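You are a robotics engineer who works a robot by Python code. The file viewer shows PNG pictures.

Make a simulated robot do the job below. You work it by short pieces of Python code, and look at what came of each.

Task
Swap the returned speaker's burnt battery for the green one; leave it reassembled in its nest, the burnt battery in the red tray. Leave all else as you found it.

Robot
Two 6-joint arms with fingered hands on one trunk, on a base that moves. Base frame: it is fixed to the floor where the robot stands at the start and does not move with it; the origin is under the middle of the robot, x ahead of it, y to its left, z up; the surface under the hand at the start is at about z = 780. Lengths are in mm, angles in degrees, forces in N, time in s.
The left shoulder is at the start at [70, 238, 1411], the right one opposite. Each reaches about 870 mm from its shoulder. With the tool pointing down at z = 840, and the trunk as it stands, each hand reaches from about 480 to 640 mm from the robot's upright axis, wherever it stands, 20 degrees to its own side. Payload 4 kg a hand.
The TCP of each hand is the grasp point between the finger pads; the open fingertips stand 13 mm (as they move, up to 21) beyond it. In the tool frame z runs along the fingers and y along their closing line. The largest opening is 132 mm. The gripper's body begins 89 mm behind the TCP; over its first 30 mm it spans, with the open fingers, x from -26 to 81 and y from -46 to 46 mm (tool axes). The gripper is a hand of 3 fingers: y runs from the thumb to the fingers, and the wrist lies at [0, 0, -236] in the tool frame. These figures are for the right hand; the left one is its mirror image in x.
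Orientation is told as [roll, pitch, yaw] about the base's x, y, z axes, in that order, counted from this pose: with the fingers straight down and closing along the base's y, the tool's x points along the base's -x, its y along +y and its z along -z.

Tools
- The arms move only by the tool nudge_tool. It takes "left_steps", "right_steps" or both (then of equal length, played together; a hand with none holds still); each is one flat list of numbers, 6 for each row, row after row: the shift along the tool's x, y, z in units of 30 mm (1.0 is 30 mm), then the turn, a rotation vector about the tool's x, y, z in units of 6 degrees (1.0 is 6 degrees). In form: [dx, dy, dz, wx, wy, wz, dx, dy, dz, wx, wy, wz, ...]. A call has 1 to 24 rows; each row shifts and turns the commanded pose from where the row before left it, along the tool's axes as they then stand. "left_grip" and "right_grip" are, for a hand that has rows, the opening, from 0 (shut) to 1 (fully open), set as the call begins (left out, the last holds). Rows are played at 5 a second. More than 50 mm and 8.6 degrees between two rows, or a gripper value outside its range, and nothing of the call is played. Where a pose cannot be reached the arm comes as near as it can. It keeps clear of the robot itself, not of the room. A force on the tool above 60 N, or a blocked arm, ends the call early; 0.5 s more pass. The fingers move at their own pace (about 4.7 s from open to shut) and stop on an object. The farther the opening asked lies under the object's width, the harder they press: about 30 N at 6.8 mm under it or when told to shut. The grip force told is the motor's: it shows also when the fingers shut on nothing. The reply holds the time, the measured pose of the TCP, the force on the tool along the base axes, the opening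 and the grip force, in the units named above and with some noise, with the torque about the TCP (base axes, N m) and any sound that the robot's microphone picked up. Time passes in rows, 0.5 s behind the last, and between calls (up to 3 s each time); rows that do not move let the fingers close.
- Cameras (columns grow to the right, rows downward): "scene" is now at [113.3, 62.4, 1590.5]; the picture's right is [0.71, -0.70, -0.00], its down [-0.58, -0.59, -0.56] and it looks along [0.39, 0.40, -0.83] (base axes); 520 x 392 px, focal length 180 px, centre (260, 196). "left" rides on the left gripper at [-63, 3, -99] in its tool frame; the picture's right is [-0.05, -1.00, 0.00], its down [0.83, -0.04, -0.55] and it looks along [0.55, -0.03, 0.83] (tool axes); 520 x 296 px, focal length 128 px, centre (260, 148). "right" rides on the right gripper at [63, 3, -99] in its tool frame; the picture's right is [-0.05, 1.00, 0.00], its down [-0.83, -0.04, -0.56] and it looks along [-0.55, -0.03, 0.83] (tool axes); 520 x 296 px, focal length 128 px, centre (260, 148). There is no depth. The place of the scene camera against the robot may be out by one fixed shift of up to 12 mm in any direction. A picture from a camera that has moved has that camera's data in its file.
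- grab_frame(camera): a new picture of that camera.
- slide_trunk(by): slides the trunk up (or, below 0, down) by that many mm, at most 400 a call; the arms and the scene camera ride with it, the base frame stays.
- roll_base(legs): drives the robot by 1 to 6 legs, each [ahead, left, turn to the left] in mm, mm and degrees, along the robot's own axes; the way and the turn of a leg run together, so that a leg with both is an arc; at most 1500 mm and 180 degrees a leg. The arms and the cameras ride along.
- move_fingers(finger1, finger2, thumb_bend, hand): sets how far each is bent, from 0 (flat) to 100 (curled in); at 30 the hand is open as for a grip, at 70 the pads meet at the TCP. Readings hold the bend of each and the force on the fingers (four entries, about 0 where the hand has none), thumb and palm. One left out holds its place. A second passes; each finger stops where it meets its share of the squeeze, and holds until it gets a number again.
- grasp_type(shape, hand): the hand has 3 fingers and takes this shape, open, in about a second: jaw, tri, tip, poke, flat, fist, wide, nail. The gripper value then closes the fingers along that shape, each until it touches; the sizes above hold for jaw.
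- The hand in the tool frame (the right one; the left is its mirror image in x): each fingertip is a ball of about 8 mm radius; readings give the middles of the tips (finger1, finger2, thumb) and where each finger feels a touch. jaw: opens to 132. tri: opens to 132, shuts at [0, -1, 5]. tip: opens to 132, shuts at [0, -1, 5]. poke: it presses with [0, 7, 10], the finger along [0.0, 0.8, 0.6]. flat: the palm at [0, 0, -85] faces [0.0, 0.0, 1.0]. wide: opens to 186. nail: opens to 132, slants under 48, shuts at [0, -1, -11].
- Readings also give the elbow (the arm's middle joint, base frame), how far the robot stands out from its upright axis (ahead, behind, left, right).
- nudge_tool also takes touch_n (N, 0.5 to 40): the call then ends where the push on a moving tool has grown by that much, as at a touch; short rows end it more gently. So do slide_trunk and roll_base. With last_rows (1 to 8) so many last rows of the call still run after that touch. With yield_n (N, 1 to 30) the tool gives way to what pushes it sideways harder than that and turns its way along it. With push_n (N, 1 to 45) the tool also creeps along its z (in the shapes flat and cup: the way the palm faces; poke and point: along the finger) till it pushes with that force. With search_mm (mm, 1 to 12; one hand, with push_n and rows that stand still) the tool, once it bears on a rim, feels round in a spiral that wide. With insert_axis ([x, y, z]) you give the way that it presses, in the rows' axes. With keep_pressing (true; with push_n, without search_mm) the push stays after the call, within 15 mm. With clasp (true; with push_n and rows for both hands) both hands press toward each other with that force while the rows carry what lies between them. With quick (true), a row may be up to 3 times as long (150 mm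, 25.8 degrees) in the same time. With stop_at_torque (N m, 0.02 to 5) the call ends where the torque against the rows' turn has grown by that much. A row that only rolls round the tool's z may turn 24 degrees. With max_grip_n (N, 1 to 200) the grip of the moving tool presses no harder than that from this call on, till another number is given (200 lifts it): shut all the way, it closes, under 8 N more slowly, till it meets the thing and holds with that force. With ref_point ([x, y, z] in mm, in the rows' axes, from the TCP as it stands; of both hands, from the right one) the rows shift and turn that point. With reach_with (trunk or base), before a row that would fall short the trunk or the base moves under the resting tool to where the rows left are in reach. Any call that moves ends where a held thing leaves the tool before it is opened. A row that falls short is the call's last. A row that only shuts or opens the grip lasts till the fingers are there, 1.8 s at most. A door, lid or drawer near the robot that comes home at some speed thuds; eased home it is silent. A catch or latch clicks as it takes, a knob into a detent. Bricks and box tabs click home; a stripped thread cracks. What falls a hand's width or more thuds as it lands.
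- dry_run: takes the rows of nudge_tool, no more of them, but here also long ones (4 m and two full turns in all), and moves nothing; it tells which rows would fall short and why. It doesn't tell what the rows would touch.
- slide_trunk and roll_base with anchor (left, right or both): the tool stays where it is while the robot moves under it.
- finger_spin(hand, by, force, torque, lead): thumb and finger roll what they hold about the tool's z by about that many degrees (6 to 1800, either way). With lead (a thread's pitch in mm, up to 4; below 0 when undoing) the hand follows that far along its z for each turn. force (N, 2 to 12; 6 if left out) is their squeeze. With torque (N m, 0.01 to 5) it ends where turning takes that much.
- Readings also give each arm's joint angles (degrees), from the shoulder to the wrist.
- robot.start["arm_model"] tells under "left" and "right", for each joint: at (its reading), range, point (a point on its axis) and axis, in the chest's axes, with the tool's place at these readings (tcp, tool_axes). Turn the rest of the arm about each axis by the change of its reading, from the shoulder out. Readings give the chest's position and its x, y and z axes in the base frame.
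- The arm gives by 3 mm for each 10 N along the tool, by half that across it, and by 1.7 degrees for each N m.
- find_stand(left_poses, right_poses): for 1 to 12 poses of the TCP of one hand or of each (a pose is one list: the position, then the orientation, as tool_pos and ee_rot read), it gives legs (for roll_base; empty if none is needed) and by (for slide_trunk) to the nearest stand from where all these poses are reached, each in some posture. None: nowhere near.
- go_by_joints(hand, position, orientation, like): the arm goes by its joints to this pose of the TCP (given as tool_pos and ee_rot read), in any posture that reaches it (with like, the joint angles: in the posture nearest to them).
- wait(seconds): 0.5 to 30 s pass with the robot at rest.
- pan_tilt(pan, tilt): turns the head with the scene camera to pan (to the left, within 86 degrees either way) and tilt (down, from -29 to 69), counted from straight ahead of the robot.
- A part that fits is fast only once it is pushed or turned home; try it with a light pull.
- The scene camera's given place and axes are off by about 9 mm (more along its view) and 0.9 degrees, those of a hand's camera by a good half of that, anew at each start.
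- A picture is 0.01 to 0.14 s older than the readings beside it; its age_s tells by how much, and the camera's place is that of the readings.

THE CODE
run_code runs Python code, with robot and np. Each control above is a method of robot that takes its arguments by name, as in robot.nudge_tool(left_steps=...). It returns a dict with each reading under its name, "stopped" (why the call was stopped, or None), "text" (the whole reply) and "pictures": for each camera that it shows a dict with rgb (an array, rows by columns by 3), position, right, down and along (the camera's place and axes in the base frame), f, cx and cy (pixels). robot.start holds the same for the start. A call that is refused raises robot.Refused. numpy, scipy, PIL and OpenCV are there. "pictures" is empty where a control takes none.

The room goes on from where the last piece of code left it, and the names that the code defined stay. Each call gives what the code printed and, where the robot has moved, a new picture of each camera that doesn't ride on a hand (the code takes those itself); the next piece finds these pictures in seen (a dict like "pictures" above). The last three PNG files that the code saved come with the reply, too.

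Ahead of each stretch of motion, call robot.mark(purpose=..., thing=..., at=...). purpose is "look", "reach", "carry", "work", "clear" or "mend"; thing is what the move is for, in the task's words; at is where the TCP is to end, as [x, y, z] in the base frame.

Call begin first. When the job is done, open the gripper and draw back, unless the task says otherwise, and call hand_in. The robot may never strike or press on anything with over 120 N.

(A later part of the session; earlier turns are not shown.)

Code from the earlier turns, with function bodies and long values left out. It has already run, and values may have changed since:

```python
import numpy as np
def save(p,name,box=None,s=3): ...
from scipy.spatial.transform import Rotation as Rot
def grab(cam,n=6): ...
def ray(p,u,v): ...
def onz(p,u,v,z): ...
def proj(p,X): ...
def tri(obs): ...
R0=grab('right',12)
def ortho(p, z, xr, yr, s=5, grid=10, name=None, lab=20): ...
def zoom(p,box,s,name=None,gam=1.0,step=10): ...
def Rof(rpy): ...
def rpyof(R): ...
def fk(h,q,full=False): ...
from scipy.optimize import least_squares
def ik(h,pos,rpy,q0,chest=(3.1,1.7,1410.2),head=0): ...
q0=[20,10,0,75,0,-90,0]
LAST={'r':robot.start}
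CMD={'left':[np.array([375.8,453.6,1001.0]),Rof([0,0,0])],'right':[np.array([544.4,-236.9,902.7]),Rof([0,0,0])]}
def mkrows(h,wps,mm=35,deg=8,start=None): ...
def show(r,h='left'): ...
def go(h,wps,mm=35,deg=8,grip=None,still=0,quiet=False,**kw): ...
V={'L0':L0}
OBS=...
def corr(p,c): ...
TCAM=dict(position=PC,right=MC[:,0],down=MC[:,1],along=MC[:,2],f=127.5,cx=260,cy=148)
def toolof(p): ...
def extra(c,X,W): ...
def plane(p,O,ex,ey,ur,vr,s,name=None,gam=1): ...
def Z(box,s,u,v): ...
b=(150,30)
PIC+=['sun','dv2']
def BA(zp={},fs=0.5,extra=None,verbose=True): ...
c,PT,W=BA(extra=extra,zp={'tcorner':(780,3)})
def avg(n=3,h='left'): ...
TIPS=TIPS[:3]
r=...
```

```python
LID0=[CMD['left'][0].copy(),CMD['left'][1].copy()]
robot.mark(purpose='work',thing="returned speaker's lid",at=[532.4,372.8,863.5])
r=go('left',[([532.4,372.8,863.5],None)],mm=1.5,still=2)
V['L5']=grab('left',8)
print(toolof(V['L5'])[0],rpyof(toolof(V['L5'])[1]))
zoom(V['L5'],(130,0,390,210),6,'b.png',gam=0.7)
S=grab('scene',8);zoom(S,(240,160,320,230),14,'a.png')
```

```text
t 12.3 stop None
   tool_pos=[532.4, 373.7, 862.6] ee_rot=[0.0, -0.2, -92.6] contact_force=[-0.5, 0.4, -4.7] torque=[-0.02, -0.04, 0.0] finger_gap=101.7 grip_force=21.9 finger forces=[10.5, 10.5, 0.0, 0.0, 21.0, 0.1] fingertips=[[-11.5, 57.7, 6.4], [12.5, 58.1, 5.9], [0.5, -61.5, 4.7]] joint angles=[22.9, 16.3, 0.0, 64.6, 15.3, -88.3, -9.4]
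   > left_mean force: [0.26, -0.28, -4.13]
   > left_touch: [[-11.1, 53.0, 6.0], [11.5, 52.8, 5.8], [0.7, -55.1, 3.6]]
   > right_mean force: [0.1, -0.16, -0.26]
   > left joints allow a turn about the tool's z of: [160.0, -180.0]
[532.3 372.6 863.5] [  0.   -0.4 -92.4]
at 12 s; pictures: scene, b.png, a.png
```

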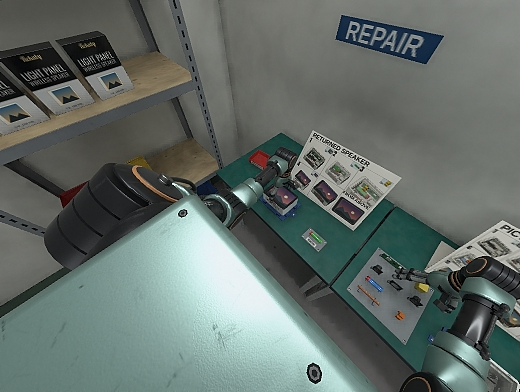

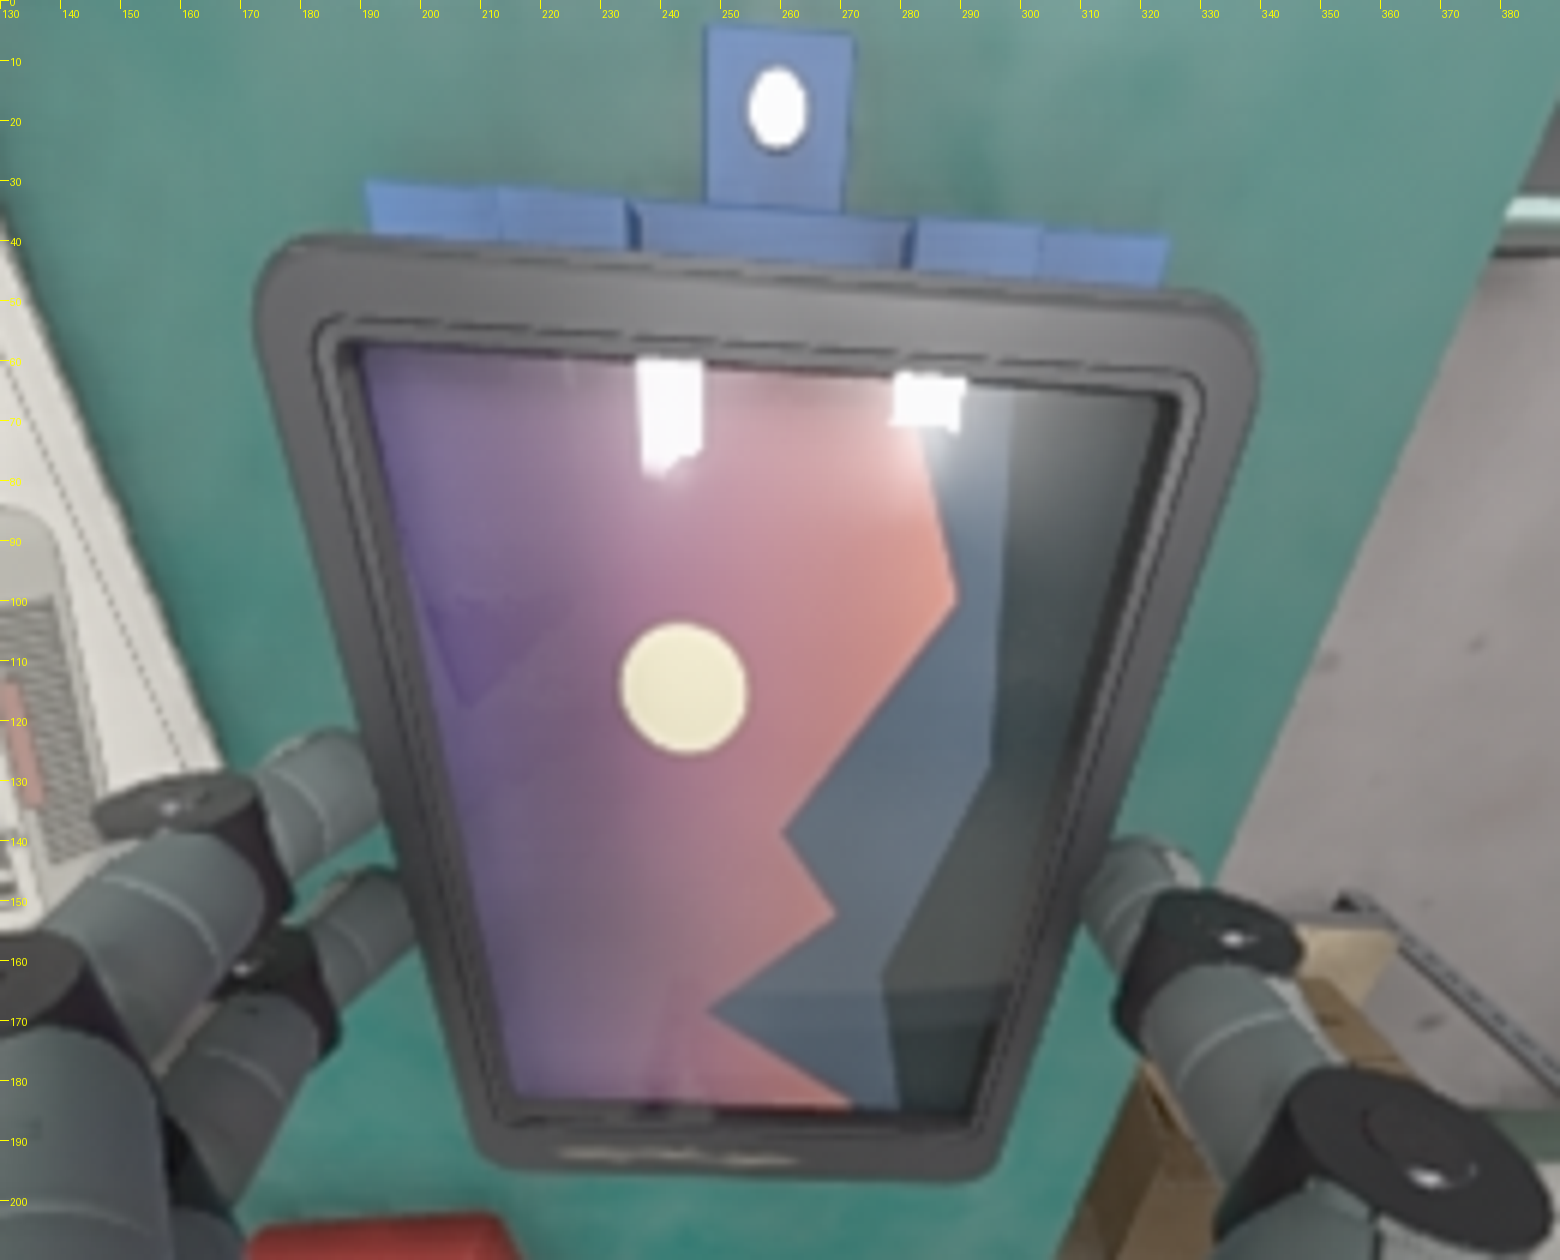

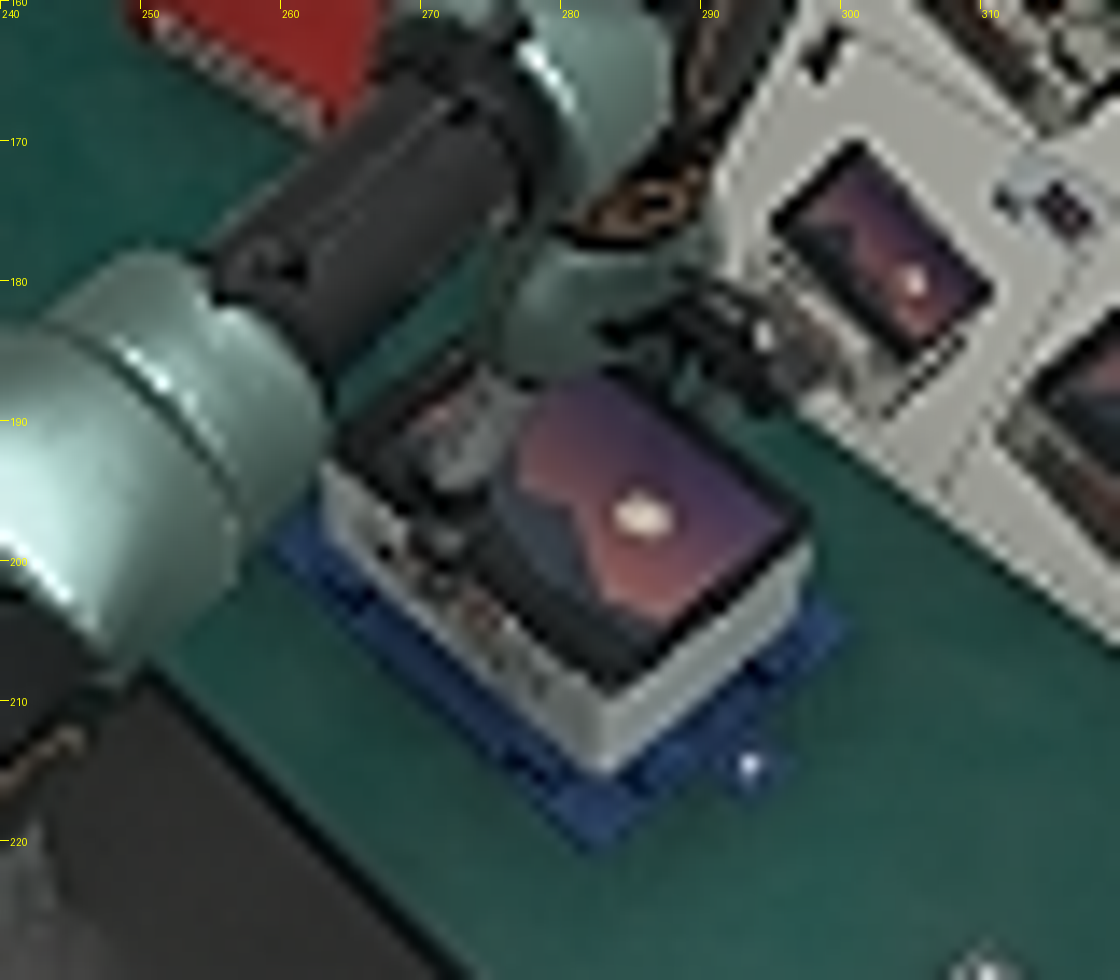

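```python
robot.mark(purpose='mend',thing="returned speaker",at=[532.4,372.8,851.5])
r=go('left',[([532.4,372.8,851.7],None)],mm=3,still=2)
print('tray')
for p1,p2 in zip([(237/3,229/3),(235/3,388/3),(385/3,458/3),(420/3,330/3)],[(285,553),(395,717),(585,710),(527,540)]):
    print(tri([(W['L1'],*p1),(W['L2'],*Z((130,105),6,*p2))]))
# shelf front edge (line along x): intersect planes
def pl(p,a,b):
    n=np.cross(ray(p,*a),ray(p,*b));return n,n@p['position']
n1,d1=pl(W['L0'],(305/3,210/3),(400/3,405/3));n2,d2=pl(W['L2'],(290,213),(323,214))
print('shelf edge',np.linalg.solve(np.array([n1,n2,[1,0,0]]),[d1,d2,300]))
def Rside(th,yaw=-2.5):
    t=np.radians(th);z=np.array([0,np.sin(t),-np.cos(t)]);y=np.array([-1.,0,0]);x=np.cross(y,z)
    return Rot.from_euler('z',yaw,degrees=True).as_matrix()@np.array([x,y,z]).T
print(rpyof(Rside(55)))
for bx,by,cz in [(40,220,1370),(60,220,1390),(60,250,1370),(80,230,1410)]:
    ch=(3+bx,2+by,cz);print(ch)
    print('  R',*ik('right',(530,320,822),rpyof(Rside(55)),[25,0,0,60,0,-70,0],chest=ch))
    for pos in [(532,373,890),(532,385,805),(520,560,800),(690,650,830),(690,650,890)]:
        print('  L',pos,*ik('left',pos,[0,0,-92.5],q0,chest=ch))
```

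```text
t 13.6 stop None
   tool_pos=[533.4, 373.0, 851.3] ee_rot=[0.0, -0.2, -92.6] contact_force=[-0.4, 0.2, -2.7] torque=[0.02, 0.01, 0.02] finger_gap=101.7 grip_force=21.5 finger forces=[10.4, 10.5, 0.1, 0.0, 21.1, 0.0] fingertips=[[-11.5, 57.7, 6.4], [12.5, 58.1, 5.9], [0.5, -61.5, 4.7]] joint angles=[23.4, 15.9, 0.0, 61.8, 14.8, -86.1, -9.9]
   > left_mean force: [0.0, -0.12, -3.64]
   > left_touch: [[-12.2, 53.2, 6.1], [11.3, 52.8, 6.2], [0.3, -54.9, 2.2]]
   > right_mean force: [-0.01, -0.05, 0.5]
   > left joints allow a turn about the tool's z of: [160.0, -180.0]
tray
(array([732.5, 590.5, 813.1]), [array([-0., -0.]), array([ 0., -0.])])
(array([709.9, 707.3, 822.7]), [array([0.3, 0.1]), array([-0.2,  0.1])])
(array([617.7, 707.1, 817.8]), [array([0.3, 0.1]), array([-0.2,  0.1])])
(array([632.1, 575.7, 815.4]), [array([1.6, 0.6]), array([-1. ,  0.3])])
shelf edge [300.  916.3 662.8]
[ -0.  -55.   87.5]
(43, 222, 1370)
  R [  15.   -19.1    0.    63.3   31.6  -74.4 -172. ] 60.1 [ 217.9   88.2 1085.8]
  L (532, 373, 890) [  14.8  -13.9    0.    89.2  -13.8 -104.1   -2.3] 0.0 [ 219.   381.4 1077.7]
  L (532, 385, 805) [ 14.2  -9.9   0.   75.2  -9.5 -89.8   0. ] 0.0 [ 217.2  403.7 1072.1]
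  L (520, 560, 800) [ 12.3  13.7   0.   75.7  13.5 -88.6  -5.9] 0.0 [ 206.3  534.7 1073.2]
  L (690, 650, 830) [ 55.9  16.3   0.   10.8   9.7 -64.3 -19.7] 36.0 [ 382.1  548.2 1223.9]
  L (690, 650, 890) [ 61.2  17.    0.   10.8   8.5 -71.6 -19.9] 15.5 [ 393.3  552.  1249.9]
(63, 222, 1390)
  R [  12.4  -19.6    0.    63.9   30.2  -73.3 -172. ] 68.7 [ 224.5   90.8 1102.1]
  L (532, 373, 890) [  10.6  -14.3    0.    91.   -14.3 -101.6   -2.7] 0.0 [ 217.1  379.2 1091.1]
  L (532, 385, 805) [ 10.7 -10.    0.   76.1  -9.7 -87.2  -0.1] 0.0 [ 218.8  403.1 1086.3]
  L (520, 560, 800) [  8.9  13.8   0.   76.4  13.8 -85.8  -5.7] 0.0 [ 208.4  535.3 1088.2]
  L (690, 650, 830) [ 53.6  16.5   0.   10.8  10.6 -62.8 -20.2] 29.9 [ 395.7  549.2 1233.2]
  L (690, 650, 890) [ 58.9  17.2   0.   10.8   9.3 -70.3 -20.4] 7.7 [ 407.8  553.4 1258.8]
(63, 252, 1370)
  R [  10.2  -16.3    0.    71.    34.3  -78.7 -172. ] 60.9 [ 214.8  103.4 1073.2]
  L (532, 373, 890) [  11.2  -19.9    0.    92.1  -20.  -103.3   -3.2] 0.0 [ 218.4  379.2 1081. ]
  L (532, 385, 805) [ 10.6 -14.6   0.   78.7 -14.2 -89.8   0.3] 0.0 [ 217.4  408.  1071.5]
  L (520, 560, 800) [  8.1  10.5   0.   82.2  10.4 -90.5  -3.9] 0.0 [ 204.5  546.8 1063.1]
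  L (690, 650, 830) [ 55.5  14.2   0.   10.8   8.7 -65.8 -17.7] 15.4 [ 403.5  567.3 1220.3]
  L (690, 650, 890) [ 52.2  15.2   0.   27.5   9.4 -80.9 -16.2] 0.0 [ 393.1  572.7 1205.5]
(83, 232, 1410)
  R [   9.4  -19.     0.    65.4   29.9  -73.  -172. ] 78.2 [ 229.7   97.8 1116.5]
  L (532, 373, 890) [  6.6 -16.3   0.   91.8 -16.3 -98.4  -3. ] 0.0 [ 215.7  378.7 1108.6]
  L (532, 385, 805) [  7.6 -11.3   0.   76.  -11.2 -84.    0.2] 0.0 [ 221.9  405.6 1103.3]
  L (520, 560, 800) [  5.6  12.6   0.   77.2  12.7 -83.2  -5.3] 0.0 [ 210.9  538.4 1102.5]
  L (690, 650, 830) [ 51.3  15.8   0.   10.8  10.9 -61.3 -19.9] 22.5 [ 409.9  555.8 1242.1]
  L (690, 650, 890) [ 51.8  16.8   0.   19.9  10.8 -73.3 -19. ] 0.0 [ 410.1  561.2 1245.2]
at 14 s; pictures: scene
```

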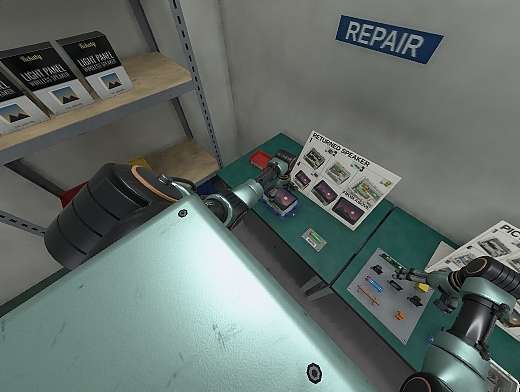

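```python
W['L4']=corr(V['L4'],c);W['L5']=corr(V['L5'],c)
for p4,p2,p3 in zip([(470,168),(612,178),(932,202),(1071,212)],[(455,218),(578,234),(848,272),(967,284)],[(462,23),(603,35),(915,57),(1052,66)]):
    print(tri([(W['L4'],*Z((130,0),6,*p4)),(W['L2'],*Z((180,20),8,*p2)),(W['L3'],*Z((150,30),7,*p3))]))
for uv in [(255,482),(388,490),(868,560),(262,400)]: print(onz(W['L0'],*Z((245,0),11,*uv),802))
for u,v in [(426.5,16.5),(471,23),(404.3,53.5),(444.7,59)]: print('screw',onz(W['L0'],u,v,784))
for z in (793,797,801): print('bat',onz(W['L0'],429,29.5,z),onz(W['L0'],464,33.5,z))
def Rside(th,yaw=-2.5):
    t=np.radians(th);z=np.array([0,np.sin(t),-np.cos(t)]);y=np.array([1.,0,0]);x=np.cross(y,z)
    return Rot.from_euler('z',yaw,degrees=True).as_matrix()@np.array([x,y,z]).T
print(rpyof(Rside(72)))
for bx,by,cz in [(80,180,1350),(90,200,1350),(100,200,1370),(100,220,1350),(110,200,1410)]:
    ch=(3+bx,2+by,cz);print(ch)
    print('  R',*ik('right',(531,340,820),rpyof(Rside(72)),[25,0,0,60,0,-70,0],chest=ch))
    for pos in [(532,373,900),(532,385,805),(520,560,800),(670,640,820),(670,640,890)]:
        print('  L',pos,*ik('left',pos,[0,0,-92.5],q0,chest=ch))
for by in (50,80,100):
    ch=(103,2+by,1370);print(ch)
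    for pos,yaw,q7 in [((510,125,800),-92.5,0),((510,125,880),-92.5,0),((510,125,800),87.5,-170),((510,125,800),87.5,170),((532,385,805),87.5,170),((532,385,805),87.5,-170),((520,560,800),-92.5,0)]:
        print('  L',pos,yaw,*ik('left',pos,[0,0,yaw],q0[:6]+[q7],chest=ch))
```

```text
(array([570.7, 284.4, 800.6]), [array([ 0., -0.]), array([-0.1,  0.2]), array([ 0.1, -0.2])])
(array([550.6, 285.5, 800.8]), [array([0.1, 0.1]), array([-0.1,  0.2]), array([ 0.1, -0.4])])
(array([505.7, 288.2, 804.5]), [array([-0.5,  0. ]), array([0.1, 0. ]), array([ 0.3, -0.1])])
(array([485.7, 289. , 804. ]), [array([-0.5, -0.2]), array([0. , 0.2]), array([ 0.4, -0.1])])
[468.9 437.3 802. ]
[469.  415.4 802. ]
[464.1 333.6 802. ]
[479.1 437.1 802. ]
screw [522.3 162.9 784. ]
screw [518.5  76.9 784. ]
screw [469.9 166.2 784. ]
screw [465.6  78.7 784. ]
bat [504.4 153.9 793. ] [502.5  86.9 793. ]
bat [503.5 157.8 797. ] [501.7  91.7 797. ]
bat [502.7 161.7 801. ] [500.9  96.5 801. ]
[  0.   72.  -92.5]
(83, 182, 1350)
  R [ 16.7 -17.5   0.   42.9  62.  -67.  -23.6] 0.0 [ 267.1   39.6 1066.4]
  L (532, 373, 900) [   8.9   -9.5    0.   103.6  -10.1 -112.4   -4.9] 0.0 [ 229.2  365.7 1043.2]
  L (532, 385, 805) [  6.2  -5.5   0.   89.8  -5.4 -96.2  -2.5] 0.0 [ 215.2  388.  1036.9]
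  L (520, 560, 800) [  4.6  22.3   0.   86.   22.3 -91.1  -4. ] 0.0 [ 204.5  540.4 1057.9]
  L (670, 640, 820) [ 50.6  20.6   0.   18.4  13.7 -71.5 -23.1] 0.0 [ 401.2  531.3 1184.1]
  L (670, 640, 890) [ 41.7  23.3   0.   46.4  17.2 -90.6 -18.3] 0.0 [ 368.7  545.3 1151.5]
(93, 202, 1350)
  R [ 12.7 -16.1   0.   49.6  61.6 -69.9 -21.8] 0.0 [ 257.4   52.2 1056.7]
  L (532, 373, 900) [   7.   -14.2    0.   105.1  -15.1 -111.8   -6.4] 0.0 [ 228.5  360.1 1046.1]
  L (532, 385, 805) [  4.5  -9.    0.   91.5  -9.  -96.   -2.7] 0.0 [ 215.2  388.4 1037.5]
  L (520, 560, 800) [  2.5  20.2   0.   89.7  20.2 -92.3  -2.6] 0.0 [ 203.7  549.1 1051.7]
  L (670, 640, 820) [ 40.6  19.9   0.   36.7  15.3 -79.5 -18.6] 0.0 [ 379.2  547.7 1141.9]
  L (670, 640, 890) [ 37.1  22.5   0.   54.6  17.8 -93.9 -15.3] 0.0 [ 363.2  561.  1133.3]
(103, 202, 1370)
  R [ 13.6 -15.5   0.   44.1  63.8 -68.  -26.3] 0.0 [ 272.3   49.  1077.4]
  L (532, 373, 900) [   4.3  -14.     0.   104.6  -14.7 -108.6   -6.2] 0.0 [ 224.   360.8 1063. ]
  L (532, 385, 805) [  2.7  -8.8   0.   89.9  -8.7 -92.7  -2.5] 0.0 [ 215.5  389.7 1055.8]
  L (520, 560, 800) [  0.9  19.6   0.   88.   19.7 -89.1  -3.2] 0.0 [ 205.2  546.2 1069.5]
  L (670, 640, 820) [ 39.1  19.8   0.   35.4  15.7 -76.8 -19. ] 0.0 [ 384.1  547.  1156.3]
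  L (670, 640, 890) [ 34.7  22.5   0.   54.9  18.4 -91.8 -15.2] 0.0 [ 363.6  561.2 1144.9]
(103, 222, 1350)
  R [  9.3 -14.5   0.   55.1  61.9 -72.4 -20.6] 0.0 [ 250.5   63.7 1049.2]
  L (532, 373, 900) [   5.1  -19.1    0.   106.3  -20.3 -110.6   -8.1] 0.0 [ 227.2  353.5 1051.8]
  L (532, 385, 805) [  2.7 -12.7   0.   92.8 -12.7 -95.6  -3.1] 0.0 [ 215.1  388.2 1039.8]
  L (520, 560, 800) [  0.5  17.7   0.   93.   17.8 -93.4  -1.6] 0.0 [ 203.3  555.9 1045.8]
  L (670, 640, 820) [ 35.1  18.9   0.   46.5  15.5 -83.5 -15.5] 0.0 [ 369.6  562.5 1120.6]
  L (670, 640, 890) [ 33.4  21.4   0.   61.4  17.9 -96.5 -12.6] 0.0 [ 359.9  575.4 1118.7]
(113, 202, 1410)
  R [ 25.2 -13.9   0.   15.9  74.7 -61.8 -43.9] 0.0 [ 340.    40.2 1141.8]
  L (532, 373, 900) [   1.2  -13.1    0.   100.9  -13.3 -102.    -5. ] 0.0 [ 217.4  366.2 1099.2]
  L (532, 385, 805) [  1.6  -8.    0.   83.9  -8.  -85.7  -1.6] 0.0 [ 219.7  393.8 1094.4]
  L (520, 560, 800) [  0.2  17.9   0.   81.7  18.1 -82.4  -5.1] 0.0 [ 211.7  536.9 1106. ]
  L (670, 640, 820) [ 44.5  18.7   0.   18.   14.6 -65.  -22.1] 0.0 [ 414.8  541.  1215.9]
  L (670, 640, 890) [ 33.2  21.7   0.   50.2  18.1 -85.7 -16.2] 0.0 [ 368.7  556.9 1178.5]
(103, 52, 1370)
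  L (510, 125, 800) -92.5 [  1.  -23.    0.   85.3 -21.4 -87.5  -0.7] 15.6 [ 205.8  163.3 1076.2]
  L (510, 125, 880) -92.5 [   3.1  -23.     0.    97.5  -19.3 -102.3   -4.7] 39.0 [ 216.4  163.3 1077.7]
  L (510, 125, 800) 87.5 [   5.6  -23.     0.    77.2  -23.   -86.6 -172. ] 39.9 [ 229.4  163.3 1080. ]
  L (510, 125, 800) 87.5 [ -2.3 -23.    0.   90.8 -20.2 -87.8 172. ] 35.4 [ 188.5  163.3 1074.6]
  L (532, 385, 805) 87.5 [  4.9  15.5   0.   84.6  16.  -90.7 172. ] 23.6 [ 226.7  374.3 1065.8]
  L (532, 385, 805) 87.5 [  -1.8   17.7    0.    95.4   18.   -91.3 -172. ] 52.1 [ 191.1  385.9 1064.7]
  L (520, 560, 800) -92.5 [  5.4  36.5   0.   70.   37.1 -79.5 -14.4] 0.0 [ 224.5  479.2 1117.4]
(103, 82, 1370)
  L (510, 125, 800) -92.5 [  3.8 -23.    0.   80.5 -19.4 -86.8   1. ] 34.9 [ 219.8  193.3 1078.3]
  L (510, 125, 880) -92.5 [   5.4  -23.     0.    93.2  -17.  -101.9   -2.7] 58.9 [ 228.3  193.3 1079.8]
  L (510, 125, 800) 87.5 [   7.9  -23.     0.    73.4  -20.7  -86.  -172. ] 45.4 [ 240.7  193.3 1082.6]
  L (510, 125, 800) 87.5 [ -0.8 -23.    0.   87.7 -17.9 -87.  172. ] 52.0 [ 196.3  193.3 1075.2]
  L (532, 385, 805) 87.5 [  4.4  10.8   0.   86.7  11.1 -92.  172. ] 26.9 [ 224.5  378.9 1059.3]
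  L (532, 385, 805) 87.5 [  -0.8   12.7    0.    95.1   13.6  -92.7 -172. ] 52.5 [ 196.5  389.2 1057.9]
  L (520, 560, 800) -92.5 [  3.7  34.    0.   75.   34.5 -81.4 -11. ] 0.0 [ 217.6  498.  1108. ]
(103, 102, 1370)
  L (510, 125, 800) -92.5 [  5.8 -23.    0.   76.8 -18.1 -86.1   2.2] 47.5 [ 230.2  213.3 1080.2]
  L (510, 125, 880) -92.5 [   7.1  -23.     0.    90.1  -15.5 -101.4   -1.3] 72.0 [ 237.1  213.3 1081.7]
  L (510, 125, 800) 87.5 [   9.4  -23.     0.    70.7  -19.1  -85.4 -172. ] 53.1 [ 248.5  213.3 1084.6]
  L (510, 125, 800) 87.5 [  0.2 -23.    0.   85.5 -16.4 -86.2 172. ] 64.3 [ 201.8  213.3 1075.7]
  L (532, 385, 805) 87.5 [  3.9   7.6   0.   88.1   7.6 -92.7 172. ] 28.2 [ 222.1  380.8 1055.9]
  L (532, 385, 805) 87.5 [   0.1    9.3    0.    94.5   10.3  -93.3 -172. ] 53.1 [ 200.9  390.3 1054.6]
  L (520, 560, 800) -92.5 [  2.9  32.1   0.   77.8  32.4 -82.7  -9. ] 0.0 [ 214.1  509.1 1101.5]
at 14 s; pictures: none, as the robot has not moved
```

```python
rows,end=mkrows('right',[([431,35,896],Rside(72))],mm=30,deg=8)
print(len(rows),robot.dry_run(right_steps=[float(x) for x in rows.ravel()])['text'])
r=go('left',[([532.4,372.8,850.2],None)],still=2)
if r['left_mean force'][2]>-2.0:
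    robot.mark(purpose='reach',thing="returned speaker's housing",at=[531,340,820])
    r=robot.nudge_tool(right_steps=[float(x) for x in rows.ravel()],left_steps=[0.0]*rows.size,left_grip=1.0)
    CMD['right']=end;LAST['r']=r
    show(r,'left');show(r,'right')
    V['L6']=grab('left',8);VR={'R0':R0,'R1':grab('right',8)}
    zoom(V['L6'],(130,0,390,210),6,'b.png',gam=0.7);save(VR['R1'],'a.png')
```

```text
14 every row is in reach
right fingertips at the last pose, as now bent (base frame): [[504.0, 39.0, 906.0], [504.0, 32.0, 883.0], [355.0, 41.0, 895.0]]
t 14.3 stop None
   tool_pos=[533.9, 373.0, 851.1] ee_rot=[0.0, -0.1, -92.6] contact_force=[-0.2, -0.5, -0.5] torque=[0.0, 0.07, 0.03] finger_gap=101.7 grip_force=21.4 finger forces=[10.3, 10.2, 0.0, 0.0, 21.2, 0.0] fingertips=[[-11.5, 57.7, 6.4], [12.5, 58.1, 5.9], [0.5, -61.5, 4.7]] joint angles=[23.7, 15.8, 0.0, 61.4, 14.7, -85.9, -10.0]
   > left_mean force: [-0.25, 0.61, -0.77]
   > left_touch: [[-12.1, 52.5, 6.1], [10.7, 53.0, 5.4], [0.0, -55.1, 3.2]]
   > right_mean force: [-0.31, 0.21, -0.02]
   > left joints allow a turn about the tool's z of: [160.0, -180.0]
t 17.7 stop None
   tool_pos=[532.3, 374.7, 849.5] ee_rot=[0.0, -0.2, -92.6] contact_force=[0.3, -0.9, 0.1] torque=[-0.04, 0.0, 0.03] finger_gap=131.9 grip_force=0.1 finger forces=[0.1, 0.0, 0.0, 0.0, 0.0, 0.0] fingertips=[[-11.6, 73.7, 5.5], [12.1, 73.9, 6.3], [-0.1, -75.4, 3.8]] joint angles=[23.8, 15.8, 0.0, 61.0, 14.8, -85.6, -10.1]
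   > left joints allow a turn about the tool's z of: [160.0, -180.0]
   > right joints allow a turn about the tool's z of: [180.0, -150.0]
t 17.7 stop None
   tool_pos=[431.0, 34.1, 895.5] ee_rot=[0.1, 72.1, -92.2] contact_force=[0.4, -0.1, -0.1] torque=[-0.03, -0.02, 0.0] finger_gap=131.7 grip_force=0.0 finger forces=[0.0, 0.0, 0.1, 0.0, 0.0, 0.0] fingertips=[[11.9, 74.7, 5.0], [-12.1, 73.6, 4.5], [0.1, -74.8, 4.4]] joint angles=[5.4, -5.7, 0.0, 66.5, 68.2, -80.1, -16.1]
   > left joints allow a turn about the tool's z of: [160.0, -180.0]
   > right joints allow a turn about the tool's z of: [180.0, -150.0]
at 18 s; pictures: scene, b.png, a.png
```

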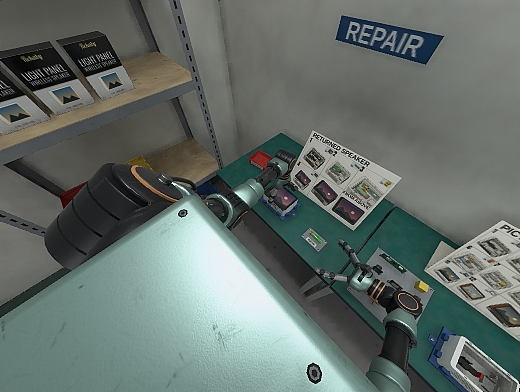

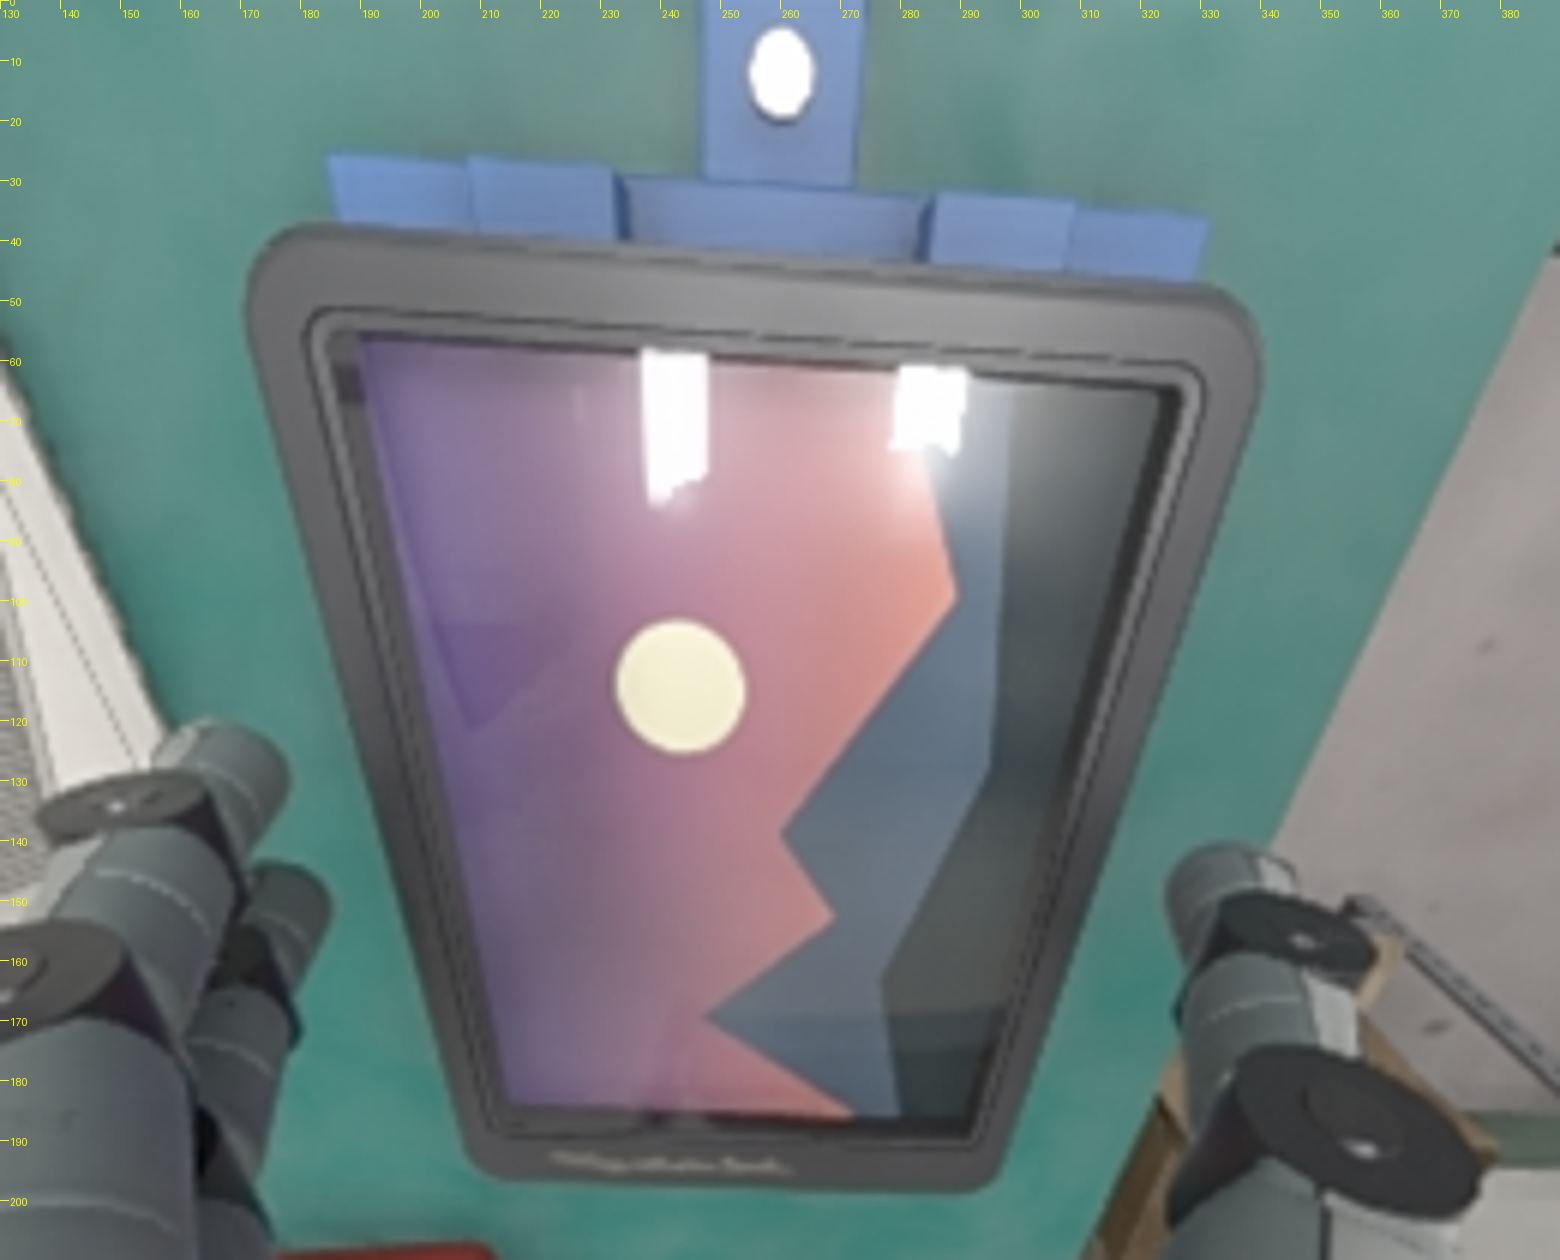

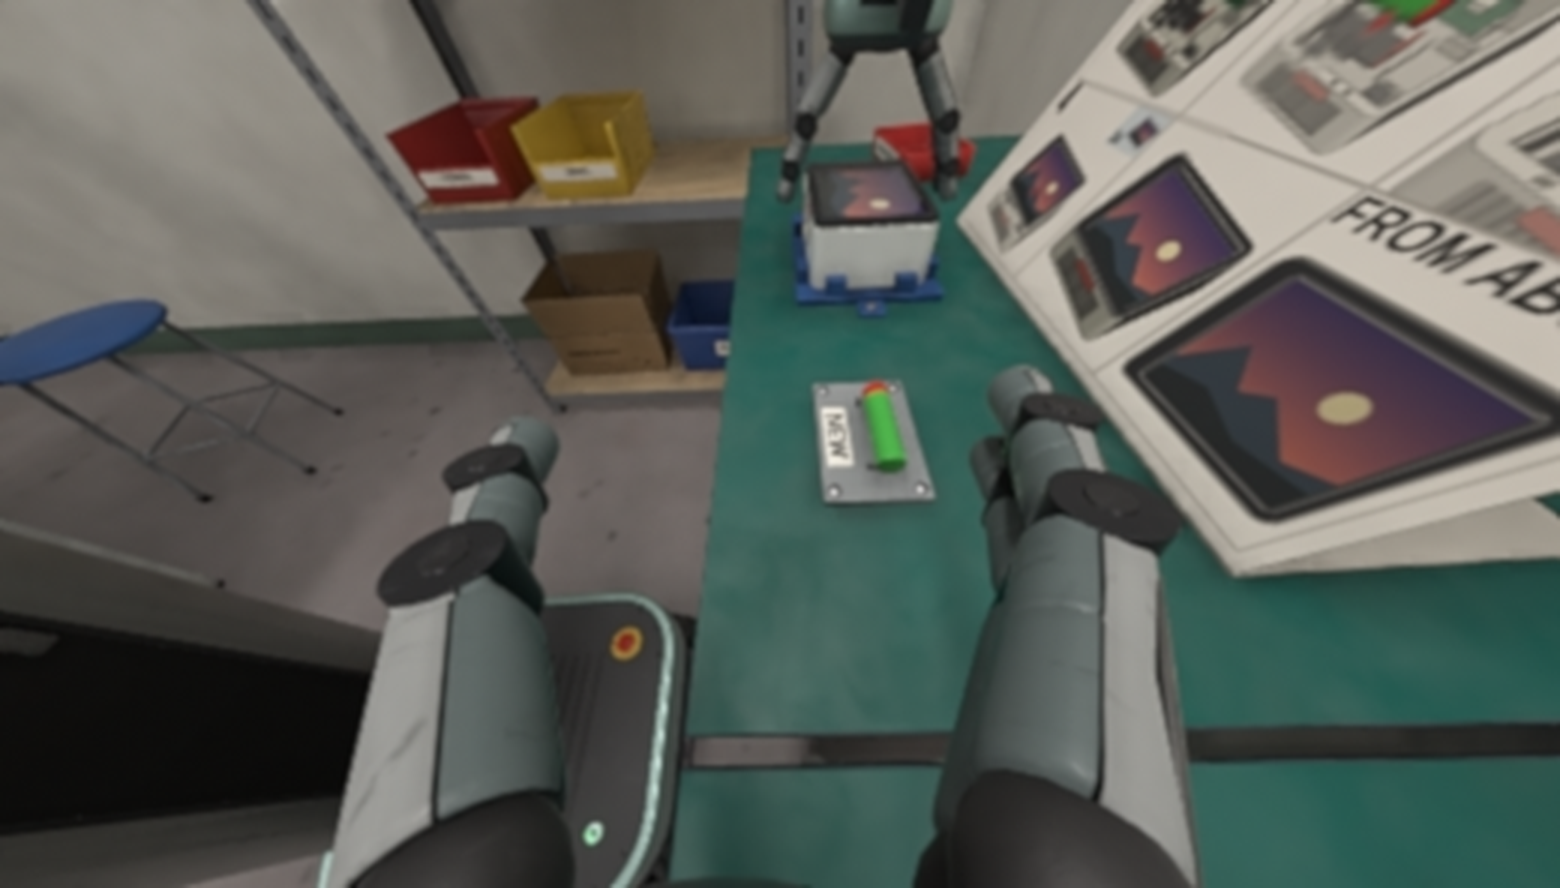

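```python
print('base front',onz(VR['R1'],697/3,630/3,120),onz(VR['R1'],690/3,700/3,120),onz(VR['R1'],665/3,700/3,255))
robot.mark(purpose='reach',thing="returned speaker's housing",at=[531,340,820])
r=robot.roll_base(legs=[[100,200,0]],anchor='left');show(r,'left');show(r,'right');print(r['robot x, y, heading'],r['chest position'])
if not r['stopped']:
    VR['R2']=grab('right',8)
    r=robot.slide_trunk(by=-40,anchor='left');show(r,'left');show(r,'right');print(r['robot x, y, heading'],r['chest position'])
LAST['r']=r
V['L7']=grab('left',8);VR['R3']=grab('right',8)
zoom(V['L7'],(130,0,390,210),6,'b.png',gam=0.7);save(VR['R3'],'a.png');save(VR['R2'],'c.png')
```

```text
base front [226.  163.8 120. ] [222.2  40.7 120. ] [214.   30.6 255. ]
t 22.0 stop None
   tool_pos=[533.4, 371.3, 850.4] ee_rot=[0.0, -0.2, -92.7] contact_force=[0.2, 0.0, 0.0] torque=[0.02, -0.02, 0.02] finger_gap=131.9 grip_force=0.1 finger forces=[0.0, 0.1, 0.0, 0.0, 0.0, 0.1] fingertips=[[-11.6, 73.7, 5.5], [12.1, 73.9, 6.3], [-0.1, -75.4, 3.8]] joint angles=[4.7, -6.4, 0.0, 89.3, -6.1, -93.9, -2.4]
   > cut short: leg 1
t 22.0 stop None
   tool_pos=[518.8, 209.5, 895.7] ee_rot=[0.0, 71.9, -92.6] contact_force=[-0.3, -0.8, 0.1] torque=[-0.03, 0.0, -0.02] finger_gap=131.7 grip_force=0.1 finger forces=[0.1, 0.0, 0.2, 0.1, 0.0, 0.0] fingertips=[[11.9, 74.7, 5.0], [-12.1, 73.6, 4.5], [0.1, -74.8, 4.4]] joint angles=[5.3, -5.7, 0.0, 66.6, 68.1, -80.2, -15.9]
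   > cut short: leg 1
[85.7, 174.5, 0.1] [90.7, 175.9, 1410.7]
t 23.2 stop None
   tool_pos=[532.2, 370.6, 850.3] ee_rot=[0.0, -0.1, -92.7] contact_force=[-0.2, 0.1, 0.0] torque=[-0.02, 0.01, 0.03] finger_gap=131.9 grip_force=0.2 finger forces=[0.0, 0.0, 0.0, 0.0, 0.0, 0.0] fingertips=[[-11.6, 73.7, 5.5], [12.1, 73.9, 6.3], [-0.1, -75.4, 3.8]] joint angles=[5.0, -7.2, 0.0, 96.2, -7.1, -101.0, -3.2]
t 23.2 stop None
   tool_pos=[519.0, 209.3, 856.2] ee_rot=[0.0, 72.0, -92.5] contact_force=[0.9, 0.2, 0.1] torque=[0.03, 0.0, 0.0] finger_gap=131.7 grip_force=0.0 finger forces=[0.0, 0.0, 0.0, 0.0, 0.0, 0.0] fingertips=[[11.9, 74.7, 5.0], [-12.1, 73.6, 4.5], [0.1, -74.8, 4.4]] joint angles=[5.4, -5.7, 0.0, 66.5, 68.1, -80.2, -15.9]
[85.6, 174.2, 0.1] [90.2, 174.9, 1371.0]
at 23 s; pictures: scene, b.png, a.png, c.png
```

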